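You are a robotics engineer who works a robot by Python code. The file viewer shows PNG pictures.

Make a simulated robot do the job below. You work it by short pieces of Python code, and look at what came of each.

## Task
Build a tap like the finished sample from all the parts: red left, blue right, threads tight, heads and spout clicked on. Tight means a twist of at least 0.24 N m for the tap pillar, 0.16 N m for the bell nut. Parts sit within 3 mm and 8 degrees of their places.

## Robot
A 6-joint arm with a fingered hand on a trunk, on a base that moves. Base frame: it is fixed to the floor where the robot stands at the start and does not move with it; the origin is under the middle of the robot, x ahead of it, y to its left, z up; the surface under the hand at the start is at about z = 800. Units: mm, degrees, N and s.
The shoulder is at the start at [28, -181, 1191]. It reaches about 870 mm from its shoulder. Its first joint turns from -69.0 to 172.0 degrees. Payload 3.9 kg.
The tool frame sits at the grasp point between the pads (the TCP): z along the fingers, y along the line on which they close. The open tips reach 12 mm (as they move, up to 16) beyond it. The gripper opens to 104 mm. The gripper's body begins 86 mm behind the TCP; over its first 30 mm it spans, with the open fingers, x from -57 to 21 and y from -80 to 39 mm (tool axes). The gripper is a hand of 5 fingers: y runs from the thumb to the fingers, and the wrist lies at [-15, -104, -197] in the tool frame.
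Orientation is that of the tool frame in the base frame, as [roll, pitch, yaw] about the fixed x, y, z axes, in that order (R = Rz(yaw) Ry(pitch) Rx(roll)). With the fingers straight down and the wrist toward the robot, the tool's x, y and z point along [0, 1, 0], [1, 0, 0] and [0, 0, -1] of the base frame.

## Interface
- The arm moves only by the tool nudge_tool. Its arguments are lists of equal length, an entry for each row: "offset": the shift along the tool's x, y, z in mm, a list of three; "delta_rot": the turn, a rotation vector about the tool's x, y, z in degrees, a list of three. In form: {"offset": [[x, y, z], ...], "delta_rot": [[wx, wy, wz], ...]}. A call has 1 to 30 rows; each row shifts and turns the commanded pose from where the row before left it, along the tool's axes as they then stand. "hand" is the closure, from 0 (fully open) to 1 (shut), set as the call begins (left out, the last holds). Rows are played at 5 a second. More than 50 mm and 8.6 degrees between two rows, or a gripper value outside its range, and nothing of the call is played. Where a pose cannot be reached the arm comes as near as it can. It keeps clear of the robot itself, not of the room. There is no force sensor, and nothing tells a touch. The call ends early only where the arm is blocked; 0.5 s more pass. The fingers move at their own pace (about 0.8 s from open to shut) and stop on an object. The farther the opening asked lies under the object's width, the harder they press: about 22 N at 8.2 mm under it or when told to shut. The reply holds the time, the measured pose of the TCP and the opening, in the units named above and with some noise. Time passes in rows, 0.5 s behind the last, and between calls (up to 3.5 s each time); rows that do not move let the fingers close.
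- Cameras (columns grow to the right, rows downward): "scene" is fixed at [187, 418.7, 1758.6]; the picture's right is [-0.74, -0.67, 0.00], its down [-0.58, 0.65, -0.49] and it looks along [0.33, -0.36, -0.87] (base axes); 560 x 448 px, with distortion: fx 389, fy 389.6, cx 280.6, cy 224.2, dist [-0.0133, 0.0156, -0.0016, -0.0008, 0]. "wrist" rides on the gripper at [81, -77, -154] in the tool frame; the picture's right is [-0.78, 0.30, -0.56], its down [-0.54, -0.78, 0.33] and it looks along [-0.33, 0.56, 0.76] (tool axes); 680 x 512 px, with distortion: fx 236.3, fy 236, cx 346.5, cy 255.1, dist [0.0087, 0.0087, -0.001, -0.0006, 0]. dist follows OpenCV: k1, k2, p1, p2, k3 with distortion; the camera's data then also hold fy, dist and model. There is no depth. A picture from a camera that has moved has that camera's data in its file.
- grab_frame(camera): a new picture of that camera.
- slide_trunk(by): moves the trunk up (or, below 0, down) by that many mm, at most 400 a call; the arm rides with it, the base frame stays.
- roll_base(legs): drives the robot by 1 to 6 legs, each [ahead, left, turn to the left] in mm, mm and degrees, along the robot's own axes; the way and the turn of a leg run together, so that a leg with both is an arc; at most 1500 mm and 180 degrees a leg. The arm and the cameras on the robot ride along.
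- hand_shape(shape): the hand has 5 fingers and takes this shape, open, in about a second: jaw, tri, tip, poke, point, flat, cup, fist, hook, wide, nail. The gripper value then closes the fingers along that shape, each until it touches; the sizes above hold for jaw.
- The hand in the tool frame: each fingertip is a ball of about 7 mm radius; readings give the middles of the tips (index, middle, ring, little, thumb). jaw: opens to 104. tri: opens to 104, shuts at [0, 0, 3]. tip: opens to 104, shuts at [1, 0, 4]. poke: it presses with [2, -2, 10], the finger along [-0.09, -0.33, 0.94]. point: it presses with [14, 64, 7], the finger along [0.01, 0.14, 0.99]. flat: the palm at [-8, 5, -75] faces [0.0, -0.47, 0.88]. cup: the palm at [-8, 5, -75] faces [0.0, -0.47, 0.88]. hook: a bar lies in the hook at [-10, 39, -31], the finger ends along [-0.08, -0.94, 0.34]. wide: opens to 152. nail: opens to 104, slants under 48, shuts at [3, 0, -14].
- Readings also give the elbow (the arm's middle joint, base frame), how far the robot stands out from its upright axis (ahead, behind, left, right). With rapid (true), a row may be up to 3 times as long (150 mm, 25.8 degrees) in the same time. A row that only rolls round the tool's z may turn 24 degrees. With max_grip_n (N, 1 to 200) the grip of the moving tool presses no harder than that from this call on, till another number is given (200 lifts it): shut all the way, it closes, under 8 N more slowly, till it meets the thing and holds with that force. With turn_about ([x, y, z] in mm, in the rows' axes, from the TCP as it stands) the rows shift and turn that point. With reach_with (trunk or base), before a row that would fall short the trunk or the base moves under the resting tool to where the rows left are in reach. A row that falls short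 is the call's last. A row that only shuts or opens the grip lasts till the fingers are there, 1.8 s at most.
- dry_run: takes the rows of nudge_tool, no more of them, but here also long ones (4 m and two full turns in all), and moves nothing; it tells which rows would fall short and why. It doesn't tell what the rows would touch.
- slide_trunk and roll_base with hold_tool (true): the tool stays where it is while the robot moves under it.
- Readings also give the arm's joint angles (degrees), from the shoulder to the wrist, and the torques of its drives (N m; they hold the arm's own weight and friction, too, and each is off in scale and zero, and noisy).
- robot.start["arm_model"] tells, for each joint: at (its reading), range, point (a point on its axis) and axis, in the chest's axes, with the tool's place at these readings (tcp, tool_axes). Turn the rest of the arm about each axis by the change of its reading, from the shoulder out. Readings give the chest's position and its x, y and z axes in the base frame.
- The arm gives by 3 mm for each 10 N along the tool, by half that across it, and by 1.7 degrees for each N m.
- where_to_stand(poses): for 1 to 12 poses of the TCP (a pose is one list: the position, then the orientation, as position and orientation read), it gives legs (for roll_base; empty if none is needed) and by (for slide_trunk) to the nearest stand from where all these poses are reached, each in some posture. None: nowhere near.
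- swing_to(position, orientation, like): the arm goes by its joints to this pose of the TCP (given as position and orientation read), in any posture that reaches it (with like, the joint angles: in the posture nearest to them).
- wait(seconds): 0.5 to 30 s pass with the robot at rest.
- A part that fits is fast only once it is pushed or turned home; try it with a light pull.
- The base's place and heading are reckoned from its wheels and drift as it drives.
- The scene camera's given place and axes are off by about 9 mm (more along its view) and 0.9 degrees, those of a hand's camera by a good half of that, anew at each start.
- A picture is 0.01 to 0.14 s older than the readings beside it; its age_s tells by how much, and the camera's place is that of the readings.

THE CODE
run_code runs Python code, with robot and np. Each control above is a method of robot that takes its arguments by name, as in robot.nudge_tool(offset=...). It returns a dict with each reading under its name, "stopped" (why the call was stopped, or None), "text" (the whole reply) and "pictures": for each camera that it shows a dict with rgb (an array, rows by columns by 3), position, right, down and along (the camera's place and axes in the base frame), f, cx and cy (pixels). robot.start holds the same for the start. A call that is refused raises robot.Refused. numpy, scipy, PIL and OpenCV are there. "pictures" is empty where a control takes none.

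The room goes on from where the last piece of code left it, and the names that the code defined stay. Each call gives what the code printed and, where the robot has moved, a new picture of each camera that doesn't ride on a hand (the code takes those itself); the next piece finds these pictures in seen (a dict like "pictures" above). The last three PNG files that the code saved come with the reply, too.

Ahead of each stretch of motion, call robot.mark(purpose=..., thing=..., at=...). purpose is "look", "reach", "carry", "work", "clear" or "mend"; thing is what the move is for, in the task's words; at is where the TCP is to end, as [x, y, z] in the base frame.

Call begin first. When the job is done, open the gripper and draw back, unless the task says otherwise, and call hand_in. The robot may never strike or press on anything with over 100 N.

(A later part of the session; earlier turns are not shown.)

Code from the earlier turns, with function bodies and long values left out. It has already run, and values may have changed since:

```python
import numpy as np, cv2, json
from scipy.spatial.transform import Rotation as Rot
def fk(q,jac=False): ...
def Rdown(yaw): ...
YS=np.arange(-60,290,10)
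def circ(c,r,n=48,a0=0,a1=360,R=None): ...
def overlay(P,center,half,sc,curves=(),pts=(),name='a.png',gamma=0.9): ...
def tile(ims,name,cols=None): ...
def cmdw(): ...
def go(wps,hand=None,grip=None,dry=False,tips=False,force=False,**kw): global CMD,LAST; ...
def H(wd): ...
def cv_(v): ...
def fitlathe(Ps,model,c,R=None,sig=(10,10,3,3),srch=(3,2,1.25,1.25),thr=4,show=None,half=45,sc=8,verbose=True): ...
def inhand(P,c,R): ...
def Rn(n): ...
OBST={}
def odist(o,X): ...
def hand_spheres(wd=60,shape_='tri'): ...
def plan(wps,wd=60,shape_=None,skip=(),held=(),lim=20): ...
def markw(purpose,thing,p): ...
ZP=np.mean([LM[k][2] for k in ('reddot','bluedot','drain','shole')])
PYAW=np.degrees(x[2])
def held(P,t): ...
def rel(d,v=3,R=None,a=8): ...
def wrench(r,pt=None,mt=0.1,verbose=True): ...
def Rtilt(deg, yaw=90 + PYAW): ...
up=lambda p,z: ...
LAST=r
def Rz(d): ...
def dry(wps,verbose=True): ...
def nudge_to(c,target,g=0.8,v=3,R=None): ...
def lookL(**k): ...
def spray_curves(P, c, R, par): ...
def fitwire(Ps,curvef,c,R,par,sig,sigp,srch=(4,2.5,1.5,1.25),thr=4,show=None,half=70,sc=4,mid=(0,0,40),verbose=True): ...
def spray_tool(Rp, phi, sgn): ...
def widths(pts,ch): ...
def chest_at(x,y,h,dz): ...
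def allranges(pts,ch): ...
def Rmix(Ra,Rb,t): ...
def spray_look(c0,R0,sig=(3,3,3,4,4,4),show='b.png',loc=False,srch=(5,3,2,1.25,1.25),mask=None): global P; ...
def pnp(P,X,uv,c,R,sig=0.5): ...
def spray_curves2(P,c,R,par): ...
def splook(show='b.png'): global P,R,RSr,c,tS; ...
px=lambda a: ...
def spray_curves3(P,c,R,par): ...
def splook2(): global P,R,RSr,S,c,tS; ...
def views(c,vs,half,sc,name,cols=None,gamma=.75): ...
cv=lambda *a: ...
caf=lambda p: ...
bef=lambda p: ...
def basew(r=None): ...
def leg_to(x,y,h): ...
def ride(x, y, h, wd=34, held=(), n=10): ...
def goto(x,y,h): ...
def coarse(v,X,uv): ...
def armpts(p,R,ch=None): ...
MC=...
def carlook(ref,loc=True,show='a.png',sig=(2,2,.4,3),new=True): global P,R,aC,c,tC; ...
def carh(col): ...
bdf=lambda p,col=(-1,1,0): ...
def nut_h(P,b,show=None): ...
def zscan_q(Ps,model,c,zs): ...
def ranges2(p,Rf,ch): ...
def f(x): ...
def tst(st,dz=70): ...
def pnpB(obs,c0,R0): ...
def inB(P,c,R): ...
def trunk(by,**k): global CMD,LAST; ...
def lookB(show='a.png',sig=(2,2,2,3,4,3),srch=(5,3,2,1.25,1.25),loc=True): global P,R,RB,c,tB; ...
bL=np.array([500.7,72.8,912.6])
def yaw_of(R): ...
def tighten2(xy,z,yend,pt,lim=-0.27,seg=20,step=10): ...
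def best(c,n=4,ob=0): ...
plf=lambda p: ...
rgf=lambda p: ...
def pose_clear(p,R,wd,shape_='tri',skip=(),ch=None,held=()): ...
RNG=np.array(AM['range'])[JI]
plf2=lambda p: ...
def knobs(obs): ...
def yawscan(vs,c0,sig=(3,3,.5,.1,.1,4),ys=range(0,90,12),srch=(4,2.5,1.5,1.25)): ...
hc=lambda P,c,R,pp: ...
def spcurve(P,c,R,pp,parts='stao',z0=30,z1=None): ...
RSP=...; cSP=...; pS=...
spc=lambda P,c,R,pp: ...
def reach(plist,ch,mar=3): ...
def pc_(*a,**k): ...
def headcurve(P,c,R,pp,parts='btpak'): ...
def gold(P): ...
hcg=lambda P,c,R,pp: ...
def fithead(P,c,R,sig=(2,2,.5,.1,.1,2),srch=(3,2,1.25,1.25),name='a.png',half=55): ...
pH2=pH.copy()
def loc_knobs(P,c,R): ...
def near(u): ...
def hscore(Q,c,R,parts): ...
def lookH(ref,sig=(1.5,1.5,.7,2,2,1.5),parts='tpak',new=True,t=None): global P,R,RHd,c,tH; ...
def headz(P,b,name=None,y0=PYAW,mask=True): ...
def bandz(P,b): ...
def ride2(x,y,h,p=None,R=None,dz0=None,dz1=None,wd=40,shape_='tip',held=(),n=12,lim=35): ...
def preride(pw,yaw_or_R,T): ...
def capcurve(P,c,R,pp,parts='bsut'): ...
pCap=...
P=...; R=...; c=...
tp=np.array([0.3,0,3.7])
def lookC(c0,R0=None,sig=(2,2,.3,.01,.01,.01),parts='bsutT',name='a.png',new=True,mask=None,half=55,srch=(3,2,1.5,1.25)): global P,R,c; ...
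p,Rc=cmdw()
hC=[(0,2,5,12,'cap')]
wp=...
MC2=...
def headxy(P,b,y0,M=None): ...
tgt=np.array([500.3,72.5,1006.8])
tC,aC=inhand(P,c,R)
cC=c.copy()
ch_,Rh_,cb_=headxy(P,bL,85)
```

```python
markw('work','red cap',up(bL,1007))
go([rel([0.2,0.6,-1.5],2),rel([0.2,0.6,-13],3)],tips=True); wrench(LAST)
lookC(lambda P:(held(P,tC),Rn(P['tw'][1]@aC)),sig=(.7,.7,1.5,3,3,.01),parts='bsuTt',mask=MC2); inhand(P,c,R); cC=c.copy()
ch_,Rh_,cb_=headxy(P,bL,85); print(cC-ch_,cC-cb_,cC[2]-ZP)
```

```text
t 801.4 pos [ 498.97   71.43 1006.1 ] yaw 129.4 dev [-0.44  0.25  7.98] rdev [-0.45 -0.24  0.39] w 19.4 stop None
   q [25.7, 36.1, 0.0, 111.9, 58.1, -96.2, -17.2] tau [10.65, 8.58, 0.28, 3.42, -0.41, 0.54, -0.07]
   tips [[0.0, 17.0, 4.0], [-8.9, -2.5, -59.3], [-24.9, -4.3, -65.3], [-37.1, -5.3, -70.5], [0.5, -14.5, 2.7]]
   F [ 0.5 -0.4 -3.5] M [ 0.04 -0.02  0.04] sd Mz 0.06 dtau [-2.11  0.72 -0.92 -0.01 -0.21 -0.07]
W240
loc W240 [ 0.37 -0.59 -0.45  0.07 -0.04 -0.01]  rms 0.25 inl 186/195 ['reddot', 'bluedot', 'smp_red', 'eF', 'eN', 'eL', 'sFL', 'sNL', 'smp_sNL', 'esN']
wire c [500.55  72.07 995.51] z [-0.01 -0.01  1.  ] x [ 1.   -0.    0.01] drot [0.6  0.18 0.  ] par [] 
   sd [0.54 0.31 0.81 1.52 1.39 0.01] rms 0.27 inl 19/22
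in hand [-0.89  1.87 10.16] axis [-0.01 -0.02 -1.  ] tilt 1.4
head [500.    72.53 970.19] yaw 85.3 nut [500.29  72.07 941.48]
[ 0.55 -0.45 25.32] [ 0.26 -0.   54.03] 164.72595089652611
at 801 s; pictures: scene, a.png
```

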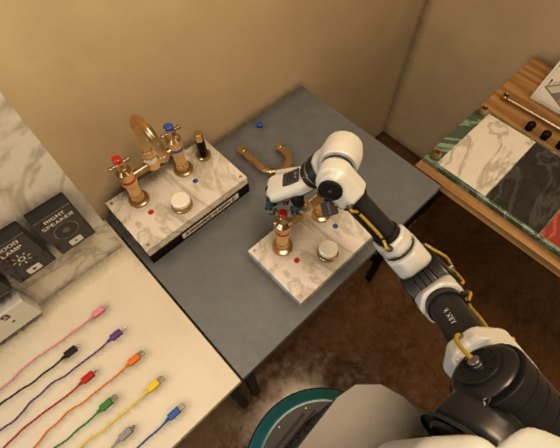

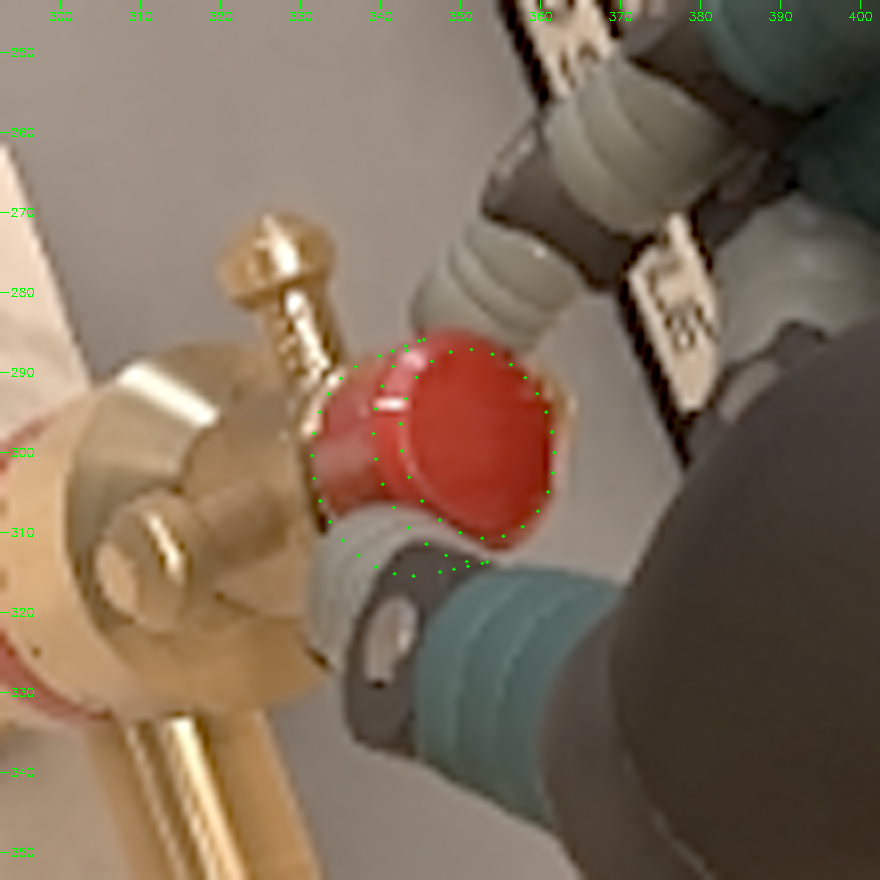

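```python
go([rel([0,0,-7],3),(None,1)],tips=True); wrench(LAST)
lookC(lambda P:(held(P,tC),Rn(P['tw'][1]@aC)),sig=(.7,.7,1.5,3,3,.01),parts='bsuTt',mask=MC2,name='b.png'); inhand(P,c,R); cC=c.copy()
ch_,Rh_,cb_=headxy(P,bL,85); print(cC-ch_,cC-cb_,cC[2]-ZP)
go([rel([0,0,14],4)],tips=True); wrench(LAST)
lookC(lambda P:(held(P,tC),Rn(P['tw'][1]@aC)),sig=(.7,.7,1.5,3,3,.01),parts='bsuTt',mask=MC2); inhand(P,c,R); cC=c.copy()
ch_,Rh_,cb_=headxy(P,bL,85); print(cC-ch_,cC-cb_,cC[2]-ZP)
```

```text
t 802.5 pos [ 499.06   71.03 1000.4 ] yaw 129.4 dev [-0.35 -0.15  9.28] rdev [-0.61 -0.36  0.39] w 19.6 stop None
   q [25.3, 35.8, 0.0, 111.7, 57.6, -95.6, -17.7] tau [7.95, 7.71, 0.31, 2.32, -0.33, 0.01, -0.11]
   tips [[0.3, 16.0, 3.1], [-8.9, -2.5, -59.3], [-24.9, -4.3, -65.3], [-37.1, -5.3, -70.5], [-0.1, -13.6, 2.0]]
   F [ 0.1 -0.1 -8.5] M [ 0.02 -0.04  0.03] sd Mz 0.06 dtau [-4.8  -0.14 -2.08  0.07 -0.74 -0.11]
W241
loc W241 [ 0.08 -0.64 -0.27  0.09 -0.06  0.05]  rms 0.18 inl 186/191 ['reddot', 'bluedot', 'smp_red', 'eF', 'eN', 'eL', 'sFL', 'sNL', 'smp_sNL', 'esN']
wire c [501.15  72.61 991.58] z [-0.02  0.02  1.  ] x [1.   0.   0.02] drot [-1.19 -0.12 -0.  ] par [] 
   sd [0.59 0.28 0.99 1.45 1.75 0.01] rms 0.31 inl 12/14
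in hand [-0.91  2.04 10.07] axis [ 0.01 -0.01 -1.  ] tilt 0.9
head [499.98  72.39 970.19] yaw 85.2 nut [500.45  72.1  941.48]
[ 1.17  0.22 21.39] [ 0.69  0.51 50.09] 160.79250810813903
t 803.8 pos [ 500.2   72.3 1009.8] yaw 129.3 dev [0.78 1.12 4.68] rdev [-0.56  0.06  0.29] w 19.1 stop None
   q [26.4, 35.9, 0.0, 112.0, 58.2, -97.1, -16.8] tau [13.16, 7.8, 0.35, 4.18, -0.47, 0.63, -0.09]
   tips [[0.3, 16.0, 3.1], [-8.9, -2.5, -59.3], [-24.9, -4.3, -65.3], [-37.1, -5.3, -70.5], [-0.1, -13.6, 2.0]]
   F [-0.1 -0.7  0.1] M [0.   0.02 0.09] sd Mz 0.06 dtau [ 0.32  0.02 -0.12 -0.07 -0.11 -0.09]
W242
loc W242 [ 0.57  0.33  0.18  0.04  0.06 -0.04]  rms 0.22 inl 189/197 ['reddot', 'bluedot', 'smp_red', 'eF', 'eN', 'eL', 'sFL', 'sNL', 'smp_sNL', 'esN']
wire c [500.45  72.6  997.85] z [-0.01 -0.04  1.  ] x [ 1.   -0.    0.01] drot [2.17 0.2  0.  ] par [] 
   sd [0.56 0.26 0.92 1.75 1.49 0.01] rms 0.15 inl 14/14
in hand [-0.79  1.2  12.38] axis [-0.03 -0.04 -1.  ] tilt 2.9
head [499.87  72.76 970.18] yaw 84.9 nut [500.42  72.38 941.48]
[ 0.58 -0.16 27.67] [ 0.03  0.22 56.36] 167.0635126450817
at 804 s; pictures: scene, b.png, a.png
```

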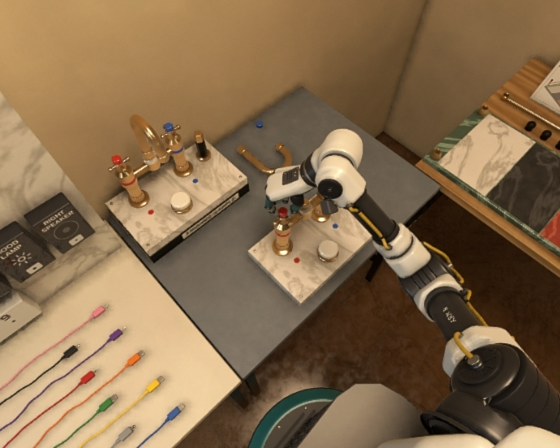

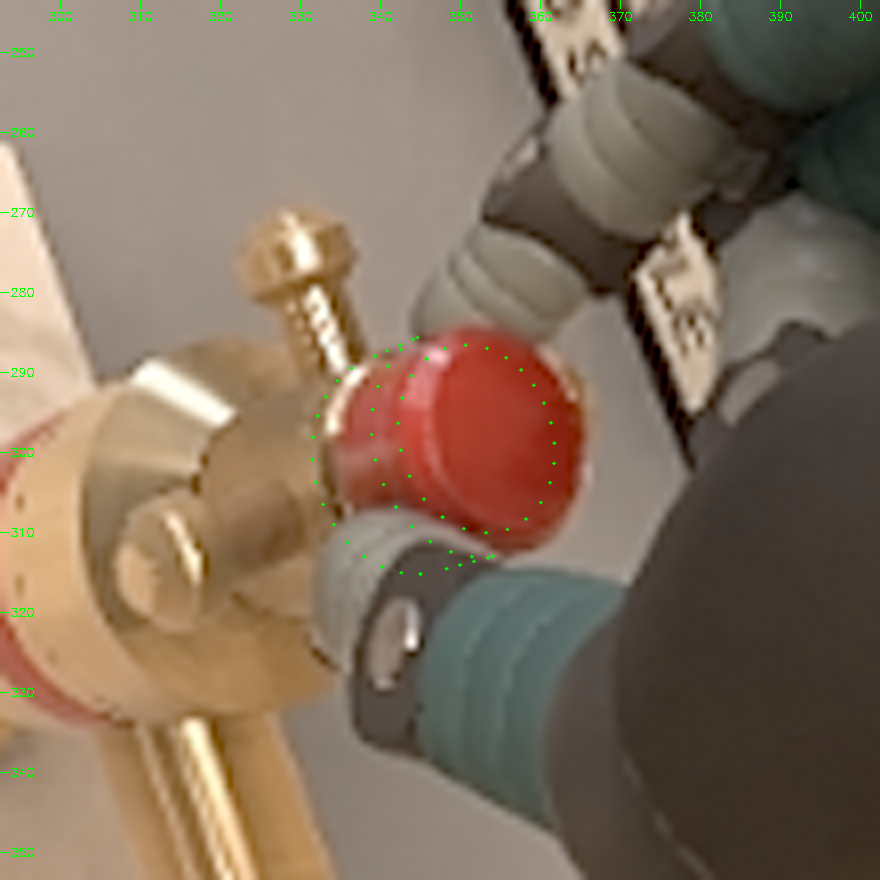

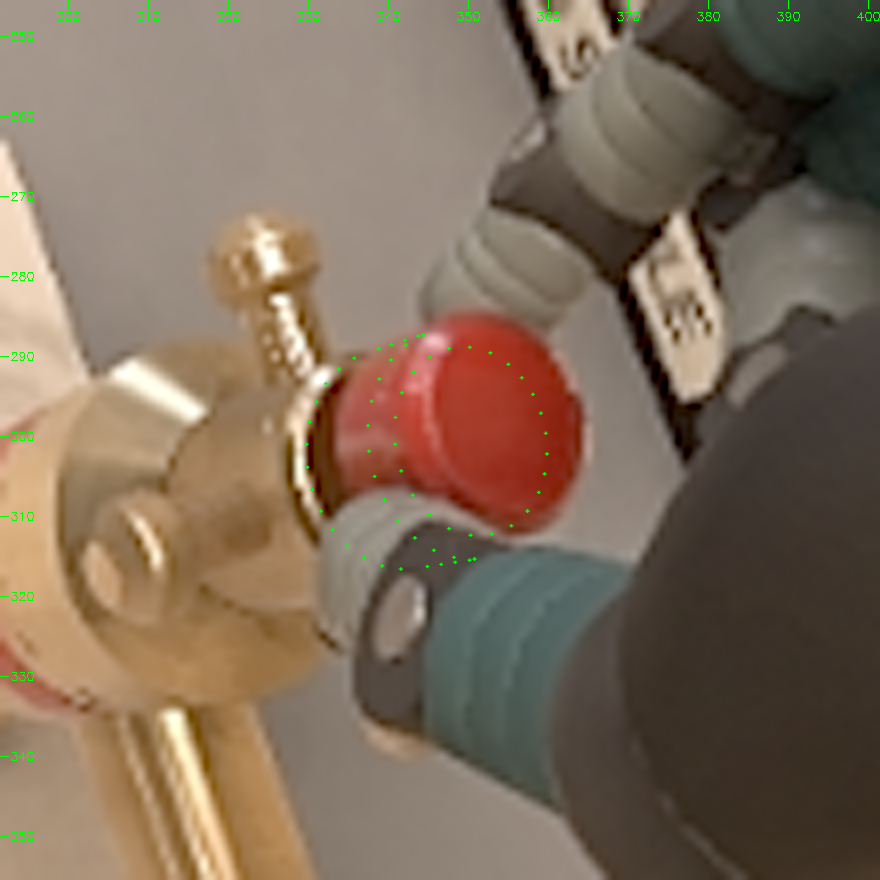

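```python
for v,z0 in (('W240',165),('W241',165),('W242',173)):
    P=cv_(v); ch_,Rh_,cb_=headxy(P,bL,85); P['mask']=MC2
    c,R,_=fitwire([P],lambda P,c,R,pp:capcurve(P,c,R,pCap,'bsuTt'),up((ch_+cb_)/2,ZP+z0),np.eye(3),[],(.2,.2,2,1,1,.01),[],srch=(2,1.5,1.25),show=v+'.png',half=45,sc=10,mid=(0,0,0)); print(v,c[2]-ZP,c[2]-ch_[2],P['tw'][1].T@(c-P['tw'][0]))
```

```text
head [500.    72.53 970.19] yaw 85.3 nut [500.29  72.07 941.48]
wire c [500.15  72.22 996.44] z [ 0.   -0.01  1.  ] x [ 1.  0. -0.] drot [ 0.28  0.04 -0.  ] par [] 
   sd [0.2  0.14 0.4  0.72 0.81 0.01] rms 0.30 inl 21/24
W240 165.65655881468547 26.25548452061446 [-0.52  1.64  9.22]
head [499.98  72.39 970.19] yaw 85.2 nut [500.45  72.1  941.48]
wire c [500.23  72.14 996.72] z [-0. -0.  1.] x [ 1. -0.  0.] drot [ 0.16 -0.09 -0.  ] par [] 
   sd [0.2  0.14 0.37 0.72 0.74 0.01] rms 0.25 inl 21/24
W241 165.9394593556018 26.538472836665505 [-0.73  1.02  4.92]
head [499.87  72.76 970.18] yaw 84.9 nut [500.42  72.38 941.48]
wire c [ 500.16   72.63 1004.06] z [0.01 0.   1.  ] x [ 1.   -0.   -0.01] drot [-0.16  0.4   0.  ] par [] 
   sd [0.19 0.14 0.35 0.76 0.83 0.01] rms 0.13 inl 21/22
W242 173.2722904319661 33.87529916402616 [-0.63  0.95  6.17]
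at 804 s; pictures: W240.png, W241.png, W242.png
```

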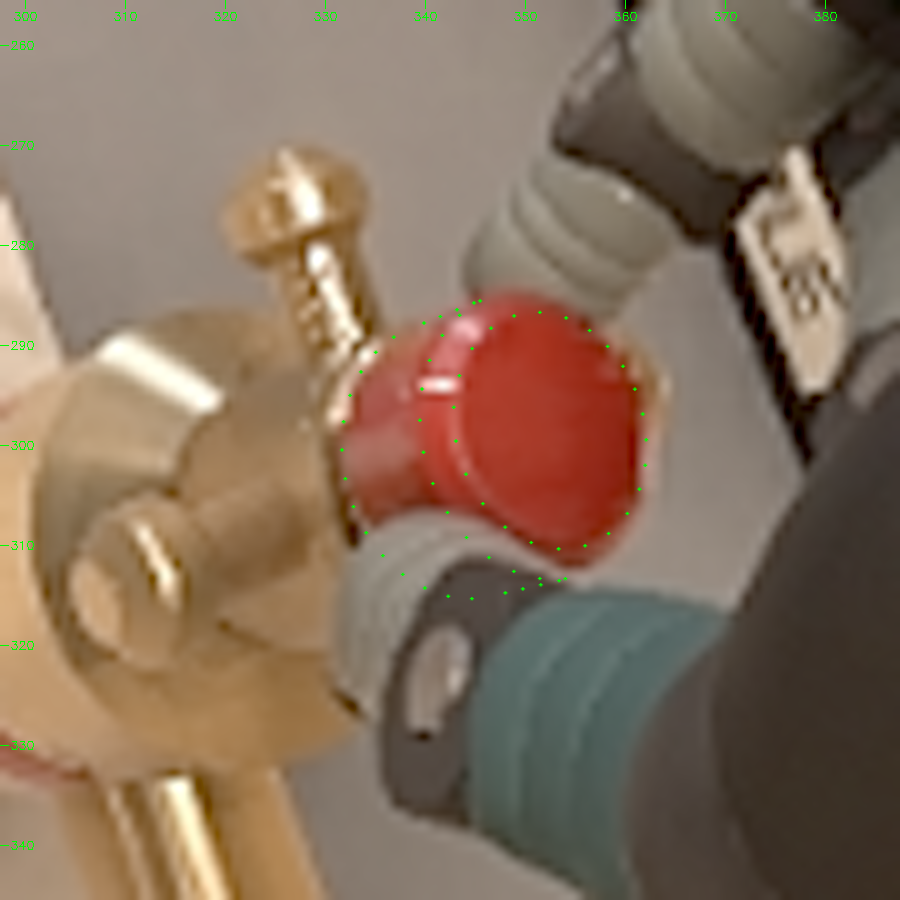

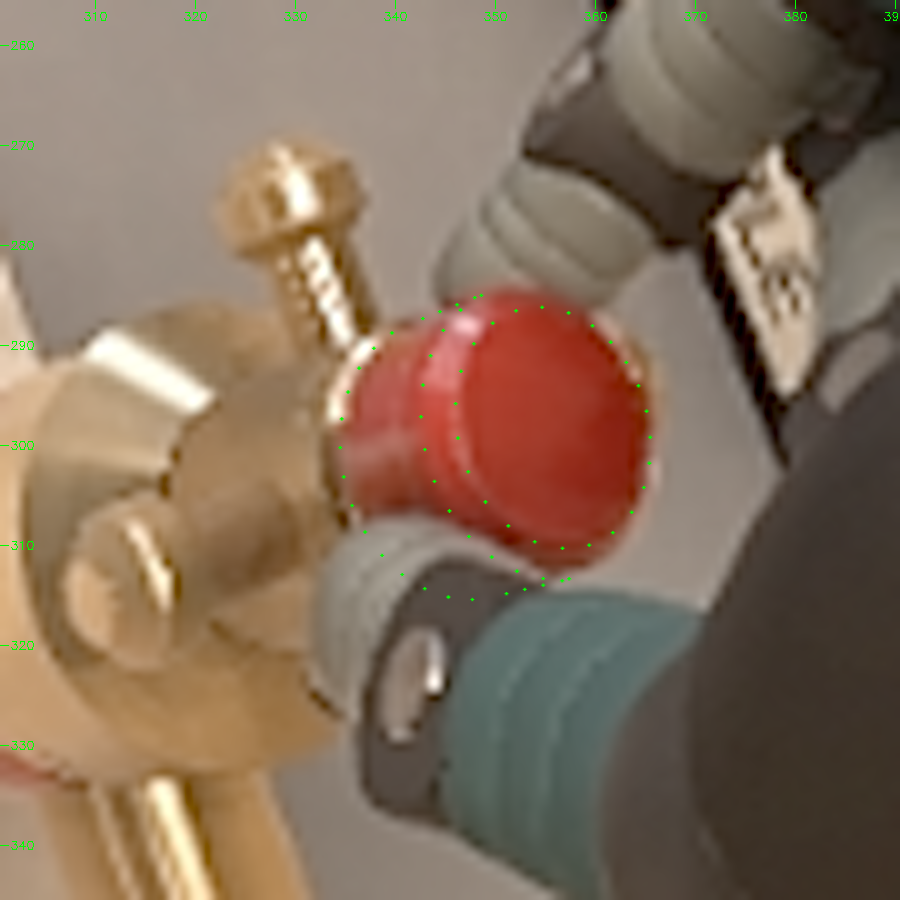

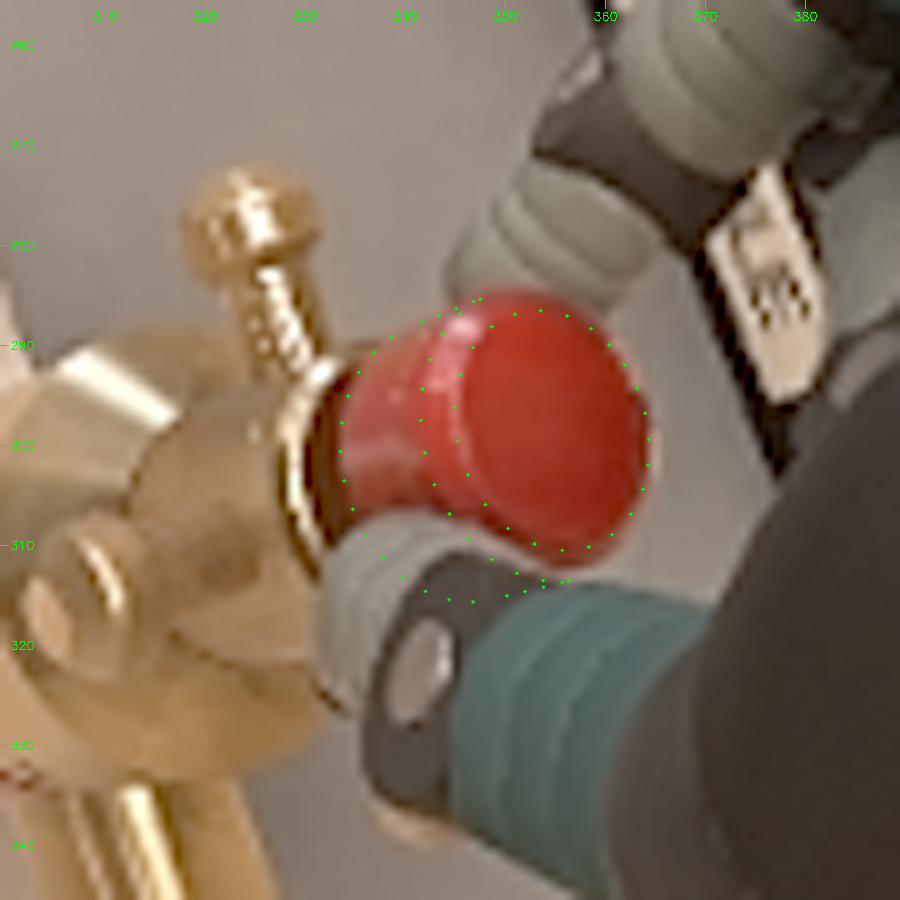

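```python
go([rel([-0.4,-0.3,-11],3)],tips=True); wrench(LAST)
def capz(b,y0,mask=None,name='a.png',new=True):
    global P,c,R
    if new: P=lookL()
    ch_,Rh_,cb_=headxy(P,b,y0); P['mask']=mask
    c,R,_=fitwire([P],lambda P,c,R,pp:capcurve(P,c,R,pCap,'bsuTt'),up((ch_+cb_)/2,ZP+166),np.eye(3),[],(.25,.25,2,1,1,.01),[],srch=(2,1.5,1.25),show=name,half=45,sc=10,mid=(0,0,0)); print('cap z %.2f'%(c[2]-ZP)); return c[2]-ZP
z=capz(bL,85,MC2)
if z<167.2:
    markw('clear','red cap',up(bL,1050))
    go([(None,2)],hand=H(38),tips=True); go([rel([0,0,48],18)]); wrench(LAST); capz(bL,85,None,'b.png')
```

```text
t 805.1 pos [ 500.77   71.39 1001.4 ] yaw 129.3 dev [1.76 0.51 7.28] rdev [-0.58 -0.08  0.29] w 19.1 stop None
   q [25.5, 35.9, 0.0, 111.4, 57.8, -95.8, -17.7] tau [11.1, 8.71, 0.34, 2.73, -0.66, 0.47, -0.18]
   tips [[0.3, 16.0, 3.1], [-8.9, -2.5, -59.3], [-24.9, -4.3, -65.3], [-37.1, -5.3, -70.5], [1.6, -13.2, 3.3]]
   F [ 1.6 -1.7 -4.7] M [0.07 0.03 0.12] sd Mz 0.06 dtau [-1.67  0.84 -1.66 -0.26 -0.27 -0.18]
W243
loc W243 [ 0.01  0.27 -0.64 -0.   -0.08  0.01]  rms 0.23 inl 189/194 ['reddot', 'bluedot', 'smp_red', 'eF', 'eN', 'eL', 'sFL', 'sNL', 'smp_sNL', 'esN']
head [499.64  72.3  970.19] yaw 85.1 nut [500.49  72.14 941.48]
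wire c [500.06  72.04 997.28] z [ 0.   -0.01  1.  ] x [ 1.  0. -0.] drot [0.41 0.02 0.  ] par [] 
   sd [0.24 0.16 0.38 0.75 0.78 0.01] rms 0.33 inl 21/25
cap z 166.50
t 806.6 pos [500.44  70.29 999.3 ] yaw 129.3 dev [ 1.43 -0.58  5.18] rdev [-0.56  0.06  0.29] w 39.7 stop None
   q [25.4, 35.7, 0.0, 111.3, 57.7, -95.8, -17.9] tau [12.73, 8.59, 0.28, 4.5, -0.39, 0.68, -0.03]
   tips [[-0.4, 24.5, 2.6], [-8.9, -4.0, -46.7], [-24.7, -6.7, -56.7], [-37.6, -7.3, -63.2], [-0.5, -27.2, 3.1]]
t 807.7 pos [ 499.17   71.33 1045.6 ] yaw 129.3 dev [0.15 0.45 3.48] rdev [-0.64 -0.01  0.29] w 39.7 stop None
   q [30.8, 37.5, 0.0, 113.1, 61.1, -101.0, -13.7] tau [13.36, 7.67, 0.36, 3.73, -0.49, 0.63, -0.08]
   F [-0.1 -0.7  0. ] M [-0.01  0.01  0.07] sd Mz 0.06 dtau [ 0.24 -0.03 -0.12 -0.09 -0.12 -0.08]
W244
loc W244 [-0.07  0.37  0.74  0.03 -0.01 -0.02]  rms 0.15 inl 197/208 ['reddot', 'bluedot', 'smp_red', 'eF', 'eN', 'eL', 'sFL', 'sNL', 'smp_sNL', 'esN']
head [499.78  72.61 970.18] yaw 84.7 nut [500.3   72.26 941.48]
wire c [500.07  72.36 997.47] z [ 0.   -0.01  1.  ] x [ 1.  0. -0.] drot [0.38 0.16 0.  ] par [] 
   sd [0.24 0.16 0.55 0.78 0.85 0.01] rms 0.25 inl 19/24
cap z 166.68
at 808 s; pictures: scene, a.png, b.png
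```

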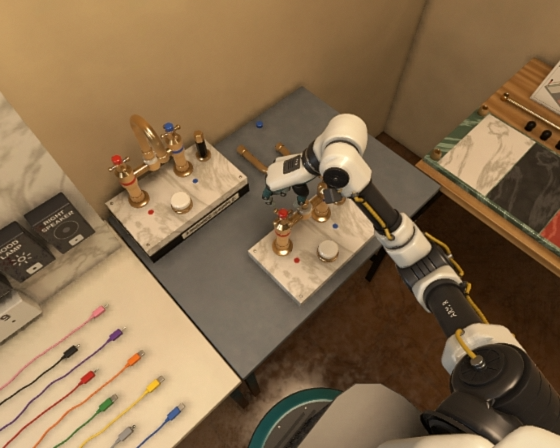

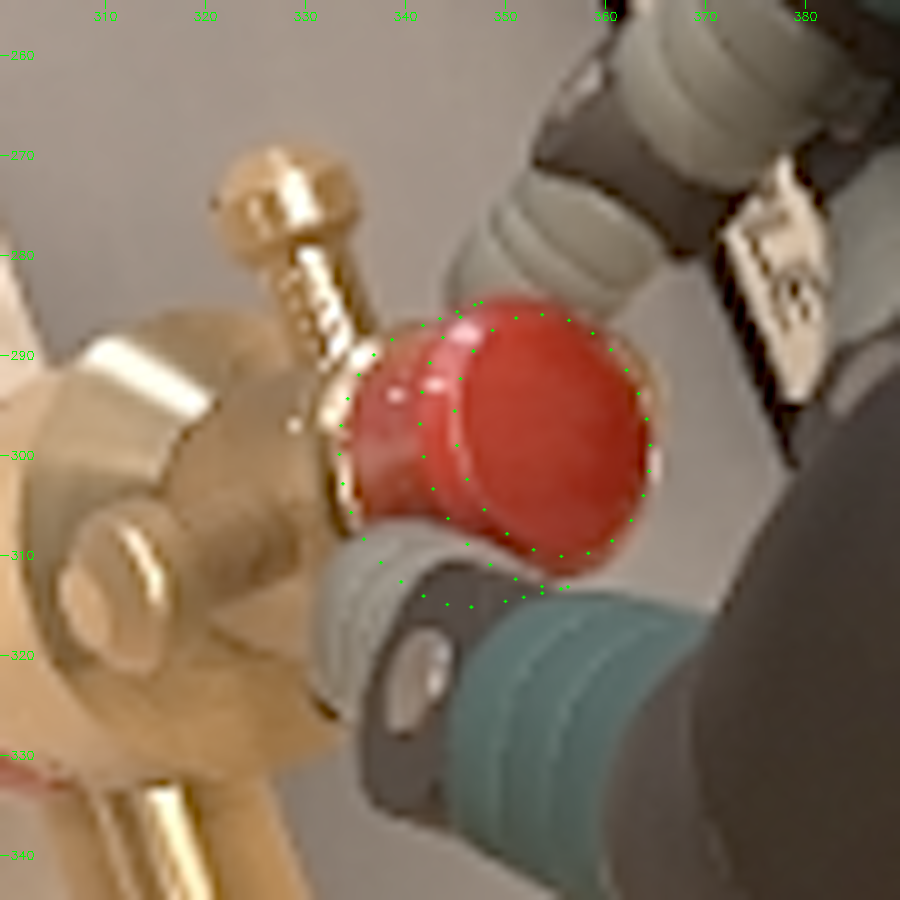

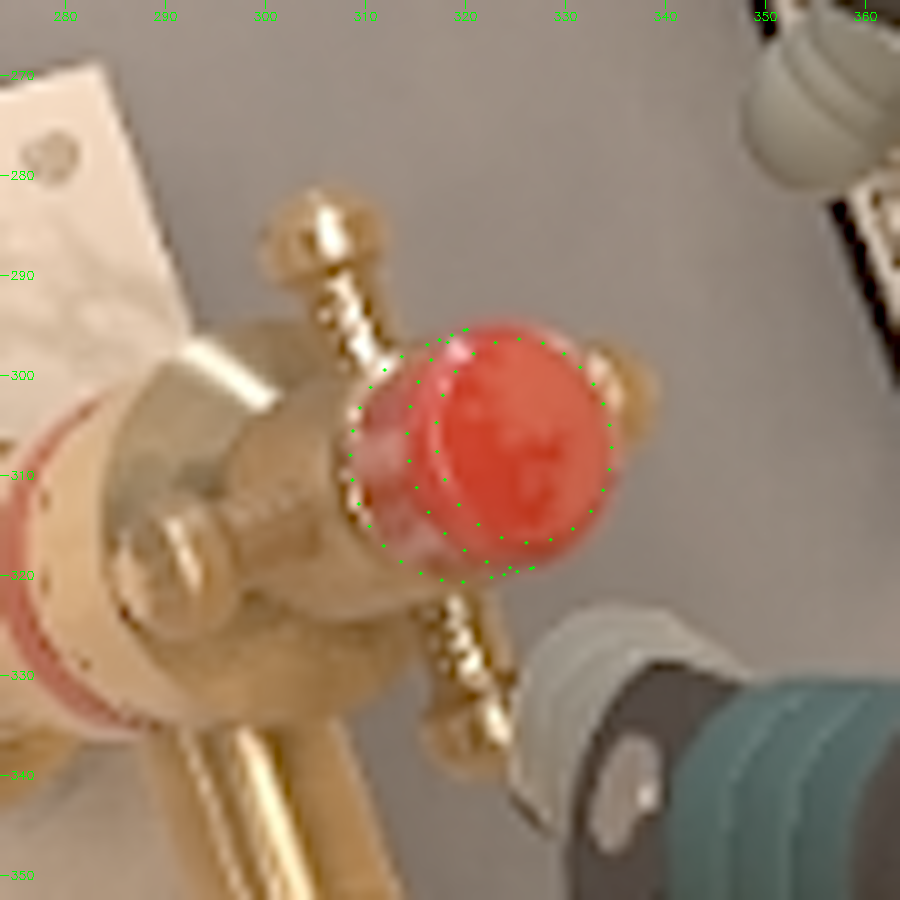

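```python
OBST['postL']=('c',np.array([500.2,72.5]),12,ZP+179)
cBC=np.array([868.3,-215.5,801.0]); OBST['bluecap']=('c',cBC[:2],11,814)
print(RNG.T, YS[:3],YS[-1])
Fst=(101,34,26.5)
for dz in (0,30):
  ch=chest_at(*Fst,dz)
  for tl in (15,20,25,30):
    for y in (20,30,40,50,60):
        R_=Rtilt(tl,y); p=cBC+[0,0,7.8]-R_@tp; print(dz,tl,y,pc_(p,R_,32,'tip',skip=('bluecap','table'),ch=ch))
```

```text
[[ -66.  -23.    2. -164. -115. -172.]
 [ 170.  147.  144.  164.  115.  172.]] [-60 -50 -40] 280
0 15 20 -
0 15 30 q[44, 23, 32, -54] [(-5, 'headR', 'elbow'), (4, 'postR', 'elbow')]
0 15 40 q[40, 25, 38, -51] [(2, 'headR', 'elbow'), (9, 'wall', 'fing')]
0 15 50 q[37, 27, 42, -48] [(4, 'wall', 'fing'), (15, 'headR', 'elbow')]
0 15 60 q[37, 29, 43, -46] [(0, 'wall', 'fing'), (29, 'headR', 'elbow')]
0 20 20 q[43, 21, 32, -56] [(-14, 'headR', 'elbow'), (-5, 'postR', 'elbow')]
0 20 30 q[38, 23, 39, -53] [(-7, 'headR', 'elbow'), (8, 'postR', 'elbow')]
0 20 40 q[35, 26, 44, -49] [(9, 'headR', 'elbow'), (11, 'wall', 'fing')]
0 20 50 q[34, 28, 46, -46] [(6, 'wall', 'fing'), (25, 'headR', 'elbow')]
0 20 60 q[34, 30, 46, -43] [(1, 'wall', 'fing'), (38, 'spray', 'elbow')]
0 25 20 q[38, 22, 39, -54] [(-17, 'headR', 'elbow'), (-1, 'postR', 'elbow')]
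0 25 30 q[34, 24, 45, -50] [(1, 'headR', 'elbow'), (7, 'spray', 'elbow')]
0 25 40 q[32, 27, 48, -46] [(10, 'spray', 'elbow'), (12, 'wall', 'tip')]
0 25 50 q[31, 29, 49, -42] [(8, 'wall', 'fing'), (21, 'spray', 'elbow')]
0 25 60 q[32, 32, 48, -40] [(3, 'wall', 'fing'), (39, 'spray', 'elbow')]
0 30 20 q[34, 23, 43, -51] [(-9, 'headR', 'elbow'), (-2, 'spray', 'elbow')]
0 30 30 q[30, 25, 48, -46] [(-4, 'spray', 'elbow'), (11, 'headR', 'elbow')]
0 30 40 q[28, 28, 51, -42] [(5, 'spray', 'elbow'), (12, 'wall', 'tip')]
0 30 50 q[28, 30, 51, -38] [(10, 'wall', 'fing'), (21, 'spray', 'elbow')]
0 30 60 q[29, 33, 49, -37] [(4, 'wall', 'fing'), (41, 'spray', 'elbow')]
30 15 20 -
30 15 30 -
30 15 40 -
30 15 50 -
30 15 60 q[43, 27, 26, -35] [(0, 'wall', 'fing'), (38, 'headR', 'elbow')]
30 20 20 -
30 20 30 -
30 20 40 q[40, 24, 29, -39] [(11, 'wall', 'fing'), (12, 'headR', 'elbow')]
30 20 50 q[38, 26, 32, -36] [(6, 'wall', 'fing'), (25, 'headR', 'elbow')]
30 20 60 q[39, 28, 31, -34] [(1, 'wall', 'fing'), (41, 'headR', 'elbow')]
30 25 20 -
30 25 30 q[38, 23, 30, -40] [(0, 'headR', 'elbow'), (12, 'postR', 'elbow')]
30 25 40 q[35, 25, 34, -37] [(12, 'wall', 'tip'), (14, 'headR', 'elbow')]
30 25 50 q[35, 27, 36, -34] [(8, 'wall', 'fing'), (29, 'headR', 'elbow')]
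30 25 60 q[37, 29, 34, -32] [(3, 'wall', 'fing'), (47, 'headR', 'elbow')]
30 30 20 q[38, 21, 28, -42] [(-13, 'headR', 'elbow'), (0, 'postR', 'elbow')]
30 30 30 q[34, 23, 35, -37] [(2, 'headR', 'elbow'), (15, 'wall', 'tip')]
30 30 40 q[32, 26, 38, -33] [(12, 'wall', 'tip'), (19, 'headR', 'elbow')]
30 30 50 q[32, 28, 38, -30] [(10, 'wall', 'fing'), (36, 'headR', 'elbow')]
30 30 60 q[35, 30, 35, -30] [(4, 'wall', 'fing'), (49, 'sp9', 'thumb')]
at 808 s; pictures: none, as the robot has not moved
```

```python
import time
def stand_ok(x,y,h):
    Rb=Rz(h); b=np.array([x,y,0.]); T_=b+np.array([(153,75,0),(153,-75,0),(141,-119,0),(112,-148,0),(141,119,0),(112,148,0)])@Rb.T
    return min(np.hypot(x-379,y-345)-294,np.hypot(x-331,y+407)-294), (318+.0635*T_[:,1]-T_[:,0]).min()
print(stand_ok(*Fst),stand_ok(96,177,8.6))
def armclear(p,R,q,ch,hs,skip=(),obst=None):
    hp=np.array([s[:3] for s in hs],float); rr=[s[3] for s in hs]; nm=[s[4] for s in hs]
    pt=np.array(fk(q,True)[3])@ch[1].T+ch[0]; X=[np.array(p)+hp@R.T]
    for a,b,r_,n_ in ((pt[1],pt[2],55,'upper'),(pt[2],pt[3],52,'elbow'),(pt[3],pt[4],45,'fore'),(pt[4],np.array(p)+R@[-15,-70,-150],42,'wrist')):
        t=np.linspace(0,1,7)[:,None]; X.append(a+(b-a)*t); rr+=[r_]*7; nm+=[n_]*7
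    X=np.concatenate(X); rr=np.array(rr); o=[]; n=len(hs); 
    for k,ob in (obst or OBST).items():
        if k in skip: continue
        d=odist(ob,X)-rr
        if n: j=d[:n].argmin(); o.append((d[j],k,nm[j],0))
        j=n+d[n:].argmin(); o.append((d[j],k,nm[j],1))
    f=lambda i:(lambda a:(round(a[0]),a[1],a[2]))(min(a for a in o if a[3]==i)) if (n or i) else None
    return f(0),f(1)
OB2={k:OBST[k] for k in ('wall','headR','postR','headL','postL','spray','plate','sample','smp_spray','smp_tap','smp_spout','sp0','sp8','sp9','sp7','brC')}
t0=time.time(); res=[]
poses=[(tl,y,cBC+[0,0,7.8]-Rtilt(tl,y)@tp,Rtilt(tl,y)) for tl in (15,25) for y in (10,20,30,40,50)]
for h in (0,13,26,40):
  for y in (-120,-80,-40,0,40):
    x=max(x for x in range(40,170,5) if stand_ok(x,y,h)[0]>25 and stand_ok(x,y,h)[1]>22)
    for dz in (0,35):
        ch=chest_at(x,y,h,dz); ok,Q=reach([(a[2],a[3]) for a in poses],ch)
        for a,o,q in zip(poses,ok,Q):
            if o and q[2]>25:
                hc,ac=armclear(a[2],a[3],q,ch,hand_spheres(32,'tip'),obst=OB2); res.append((min(hc[0]*2.5,ac[0]),(x,y,h,dz),a[:2],q.round().astype(int).tolist(),hc,ac))
res.sort(key=lambda a:-a[0]); print(time.time()-t0)
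for r_ in res[:25]: print(r_)
```

```text
(np.float64(123.13906554049811), np.float64(37.108175870280206)) (np.float64(35.10940430197371), np.float64(67.48848130602084))
2.542266368865967
(38, (100, -120, 40, 35), (25, 20), [34, 20, 37, -28, -59, 121], (19, 'wall', 'tip'), (38, 'spray', 'elbow'))
(37.5, (100, -120, 40, 35), (15, 30), [38, 21, 32, -23, -59, 103], (15, 'wall', 'fing'), (49, 'headR', 'elbow'))
(37.5, (100, -120, 40, 35), (25, 30), [28, 22, 45, -22, -55, 111], (15, 'wall', 'tip'), (40, 'spray', 'elbow'))
(37.5, (105, -80, 40, 35), (15, 30), [32, 25, 40, -18, -61, 101], (15, 'wall', 'fing'), (43, 'headR', 'elbow'))
(37, (100, -120, 40, 0), (15, 30), [34, 23, 47, -19, -69, 99], (15, 'wall', 'fing'), (37, 'spray', 'elbow'))
(35, (105, -80, 40, 35), (25, 30), [23, 26, 50, -17, -56, 109], (15, 'wall', 'tip'), (35, 'spray', 'elbow'))
(35, (105, -40, 40, 35), (15, 30), [28, 29, 43, -13, -60, 99], (15, 'wall', 'fing'), (35, 'headR', 'elbow'))
(35, (110, 40, 40, 35), (25, 30), [12, 38, 54, -3, -49, 107], (15, 'wall', 'tip'), (35, 'spray', 'elbow'))
(33, (105, -40, 40, 35), (25, 30), [19, 30, 52, -12, -54, 108], (15, 'wall', 'tip'), (33, 'spray', 'elbow'))
(33, (110, 0, 40, 35), (25, 30), [15, 35, 54, -7, -53, 108], (15, 'wall', 'tip'), (33, 'spray', 'elbow'))
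(32, (105, -80, 40, 0), (15, 30), [29, 28, 53, -13, -70, 98], (15, 'wall', 'fing'), (32, 'spray', 'elbow'))
(32, (110, 40, 40, 0), (15, 30), [17, 41, 58, 2, -64, 96], (15, 'wall', 'fing'), (32, 'headR', 'elbow'))
(32, (110, 40, 40, 0), (25, 30), [8, 43, 65, 2, -56, 108], (15, 'wall', 'tip'), (32, 'spray', 'elbow'))
(30.0, (105, -120, 26, 35), (25, 40), [42, 10, 27, -32, -40, 99], (12, 'wall', 'tip'), (54, 'spray', 'elbow'))
(30.0, (105, -80, 26, 35), (25, 40), [39, 14, 32, -26, -40, 94], (12, 'wall', 'tip'), (44, 'spray', 'elbow'))
(30.0, (110, -40, 26, 35), (25, 40), [35, 17, 37, -19, -41, 90], (12, 'wall', 'tip'), (35, 'spray', 'elbow'))
(30, (100, -120, 40, 0), (25, 30), [26, 24, 57, -18, -64, 107], (15, 'wall', 'tip'), (30, 'spray', 'elbow'))
(30.0, (100, -120, 40, 0), (25, 40), [22, 27, 61, -11, -58, 98], (12, 'wall', 'tip'), (48, 'spray', 'elbow'))
(30.0, (100, -120, 40, 35), (25, 40), [24, 25, 50, -16, -50, 101], (12, 'wall', 'tip'), (52, 'spray', 'elbow'))
(30.0, (105, -80, 40, 0), (25, 40), [17, 32, 65, -6, -58, 98], (12, 'wall', 'tip'), (49, 'spray', 'elbow'))
(30, (105, -80, 40, 35), (25, 20), [28, 24, 44, -23, -60, 119], (19, 'wall', 'tip'), (30, 'spray', 'elbow'))
(30.0, (105, -80, 40, 35), (25, 40), [19, 29, 54, -10, -50, 100], (12, 'wall', 'tip'), (49, 'spray', 'elbow'))
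(30.0, (105, -40, 40, 0), (25, 40), [13, 37, 66, -1, -55, 99], (12, 'wall', 'tip'), (48, 'spray', 'elbow'))
(30.0, (105, -40, 40, 35), (25, 40), [16, 33, 55, -6, -48, 99], (12, 'wall', 'tip'), (47, 'spray', 'elbow'))
(30, (110, 0, 40, 0), (15, 30), [20, 36, 58, -3, -67, 97], (15, 'wall', 'fing'), (30, 'spray', 'elbow'))
at 808 s; pictures: none, as the robot has not moved
```

```python
print(pS,cSP,RSP.round(3))
mid=cSP+RSP@[45,0,90]
vs=best(mid,6); tile([overlay(cv_(v),mid,80,3,[cSP+spcurve(cv_(v),cSP,RSP,pS)[0]@RSP.T],name=None,gamma=.7) for v in vs],'a.png',3);
```

```text
[ 10.89  13.44  25.38 103.85  47.59 195.1   12.3   15.83] [837.56 -96.16 815.69] [[-0.06 -0.02 -1.  ]
 [-1.    0.02  0.06]
 [ 0.01  1.   -0.03]]
[(np.float64(1.06), 'W197', 194), (np.float64(1.01), 'W12', 313), (np.float64(0.94), 'W39', 399), (np.float64(0.92), 'W44', 230), (np.float64(0.9), 'W214', 326), (np.float64(0.86), 'W225', 248)]
at 808 s; pictures: a.png
```

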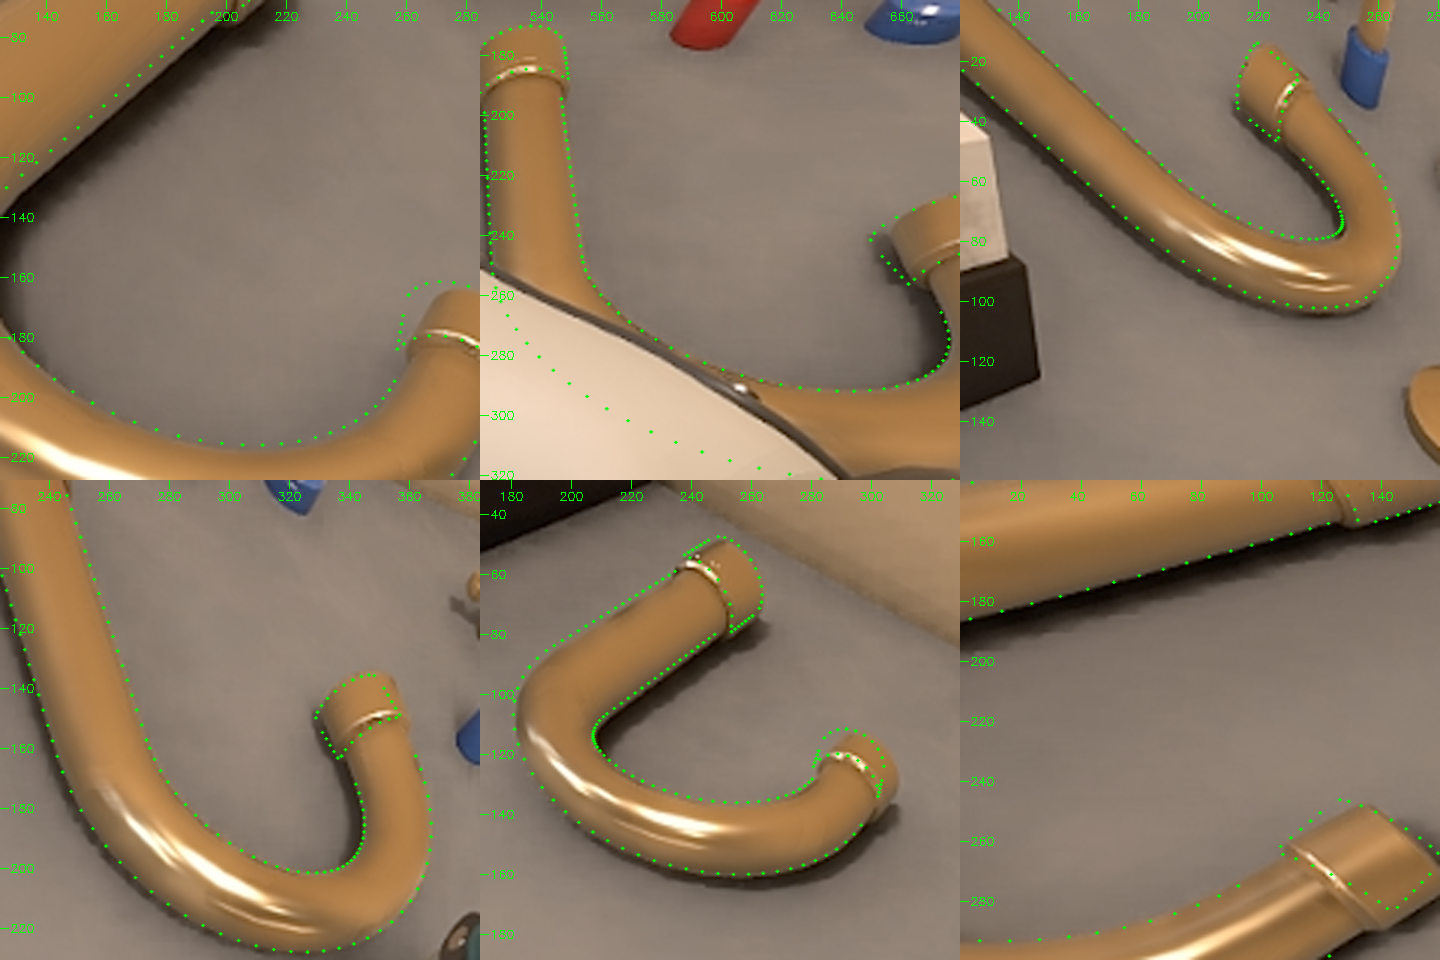

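```python
Ls,Ra=103.85,47.59
bC=np.array([495.4,-2.1,912.6]); cST=up(bC,ZP+122.7); RST=Rz(180+PYAW)
def sgrip(phi,side=1,tau=0,rho=0):
    # phi<0: on the straight leg, -phi mm under the bend; side=+1 thumb outside
    if phi>=0: a=np.radians(phi); g=np.array([Ra-Ra*np.cos(a),0,Ls+Ra*np.sin(a)]); n=np.array([np.cos(a),0,-np.sin(a)])
    else: g=np.array([0,0,Ls+phi]); n=np.array([1.,0,0])
    z=np.array([0,-1.,0]); y=side*n; G=np.c_[np.cross(y,z),y,z]@Rot.from_euler('YX',[tau,rho],degrees=True).as_matrix()
    return g-G@np.array([0,0,4.]),G
def tpose(c,R,gr): return c+R@gr[0],R@gr[1]
OB3={k:OBST[k] for k in ('wall','headR','postR','headL','postL','spray','plate','sample','smp_spray','smp_tap','smp_spout','brC','ringC','plugD')}
OB3['postR']=('c',np.array([490.1,-76.9]),12,ZP+179)
grips=[(ph,sd,ta) for ph in (-10,20,45,70,90,110,130) for sd in (1,-1) for ta in (-30,0,25)]
stands=[]
for h in (-15,0,13,26,40,55):
  for y in (-160,-80,0,80,160,240):
    xs=[x for x in range(-60,170,5) if stand_ok(x,y,h)[0]>25 and stand_ok(x,y,h)[1]>22]
    if xs:
        for x in (max(xs),max(xs)-60,max(xs)-120):
            stands.append((x,y,h))
print(len(stands)); t0=time.time()
PK=[tpose(cSP,RSP,sgrip(*g)) for g in grips]; PL=[tpose(cST,RST,sgrip(*g)) for g in grips]; PL2=[(p+[0,0,35],R_) for p,R_ in PL]
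tab={}
for s in stands:
    for dz in (0,70):
        ch=chest_at(*s,dz); ok,Q=reach(PK+PL+PL2,ch,6); n=len(grips); ok&=Q[:,2]>20
        tab[s,dz]=(ok[:n],ok[n:2*n]&ok[2*n:],Q)
print(time.time()-t0)
for i,g in enumerate(grips):
    a=[k for k,v in tab.items() if v[0][i]]; b=[k for k,v in tab.items() if v[1][i]]; both=set(k[0] for k in a)&set(k[0] for k in b)
    if a and b: print(g,'pick',len(a),'place',len(b),'both',len(both),'same dz',len(set(a)&set(b)),'yaw %.0f'%yaw_of(PK[i][1]))
```

```text
108
24.63849949836731
(-10, 1, 0) pick 33 place 28 both 1 same dz 1 yaw -4
(-10, 1, 25) pick 72 place 34 both 10 same dz 11 yaw -3
(-10, -1, -30) pick 96 place 38 both 7 same dz 4 yaw 177
(-10, -1, 0) pick 38 place 48 both 1 same dz 0 yaw 176
(-10, -1, 25) pick 4 place 40 both 0 same dz 0 yaw 176
(20, 1, -30) pick 8 place 6 both 0 same dz 0 yaw 16
(20, 1, 0) pick 69 place 14 both 3 same dz 3 yaw 16
(20, 1, 25) pick 107 place 30 both 15 same dz 21 yaw 17
(20, -1, -30) pick 91 place 30 both 6 same dz 1 yaw 197
(20, -1, 0) pick 35 place 47 both 2 same dz 0 yaw 196
(20, -1, 25) pick 4 place 49 both 0 same dz 0 yaw 196
(45, 1, -30) pick 44 place 26 both 5 same dz 4 yaw 41
(45, 1, 0) pick 108 place 14 both 11 same dz 10 yaw 41
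(45, 1, 25) pick 124 place 15 both 11 same dz 15 yaw 42
(45, -1, -30) pick 62 place 28 both 4 same dz 3 yaw 222
(45, -1, 0) pick 23 place 45 both 0 same dz 0 yaw 221
(70, 1, -30) pick 94 place 32 both 15 same dz 20 yaw 65
(70, 1, 0) pick 123 place 22 both 12 same dz 16 yaw 66
(70, 1, 25) pick 128 place 5 both 3 same dz 2 yaw 67
(70, -1, -30) pick 26 place 23 both 2 same dz 2 yaw 247
(70, -1, 0) pick 14 place 48 both 0 same dz 0 yaw 246
(90, 1, -30) pick 118 place 30 both 17 same dz 24 yaw 86
(90, 1, 0) pick 127 place 26 both 14 same dz 17 yaw 86
(90, 1, 25) pick 122 place 12 both 1 same dz 0 yaw 87
(90, -1, -30) pick 7 place 32 both 3 same dz 4 yaw -93
(90, -1, 0) pick 8 place 47 both 0 same dz 0 yaw -94
(90, -1, 25) pick 2 place 45 both 0 same dz 0 yaw -94
(110, 1, -30) pick 126 place 23 both 14 same dz 22 yaw 106
(110, 1, 0) pick 124 place 20 both 5 same dz 5 yaw 106
(110, 1, 25) pick 102 place 11 both 0 same dz 0 yaw 107
(110, -1, 0) pick 1 place 47 both 0 same dz 0 yaw -74
(110, -1, 25) pick 3 place 43 both 0 same dz 0 yaw -74
(130, 1, -30) pick 126 place 14 both 8 same dz 10 yaw 126
(130, 1, 0) pick 116 place 17 both 1 same dz 0 yaw 126
(130, 1, 25) pick 69 place 11 both 0 same dz 0 yaw 127
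(130, -1, 0) pick 3 place 49 both 0 same dz 0 yaw -54
(130, -1, 25) pick 4 place 42 both 1 same dz 0 yaw -54
at 808 s; pictures: none, as the robot has not moved
```

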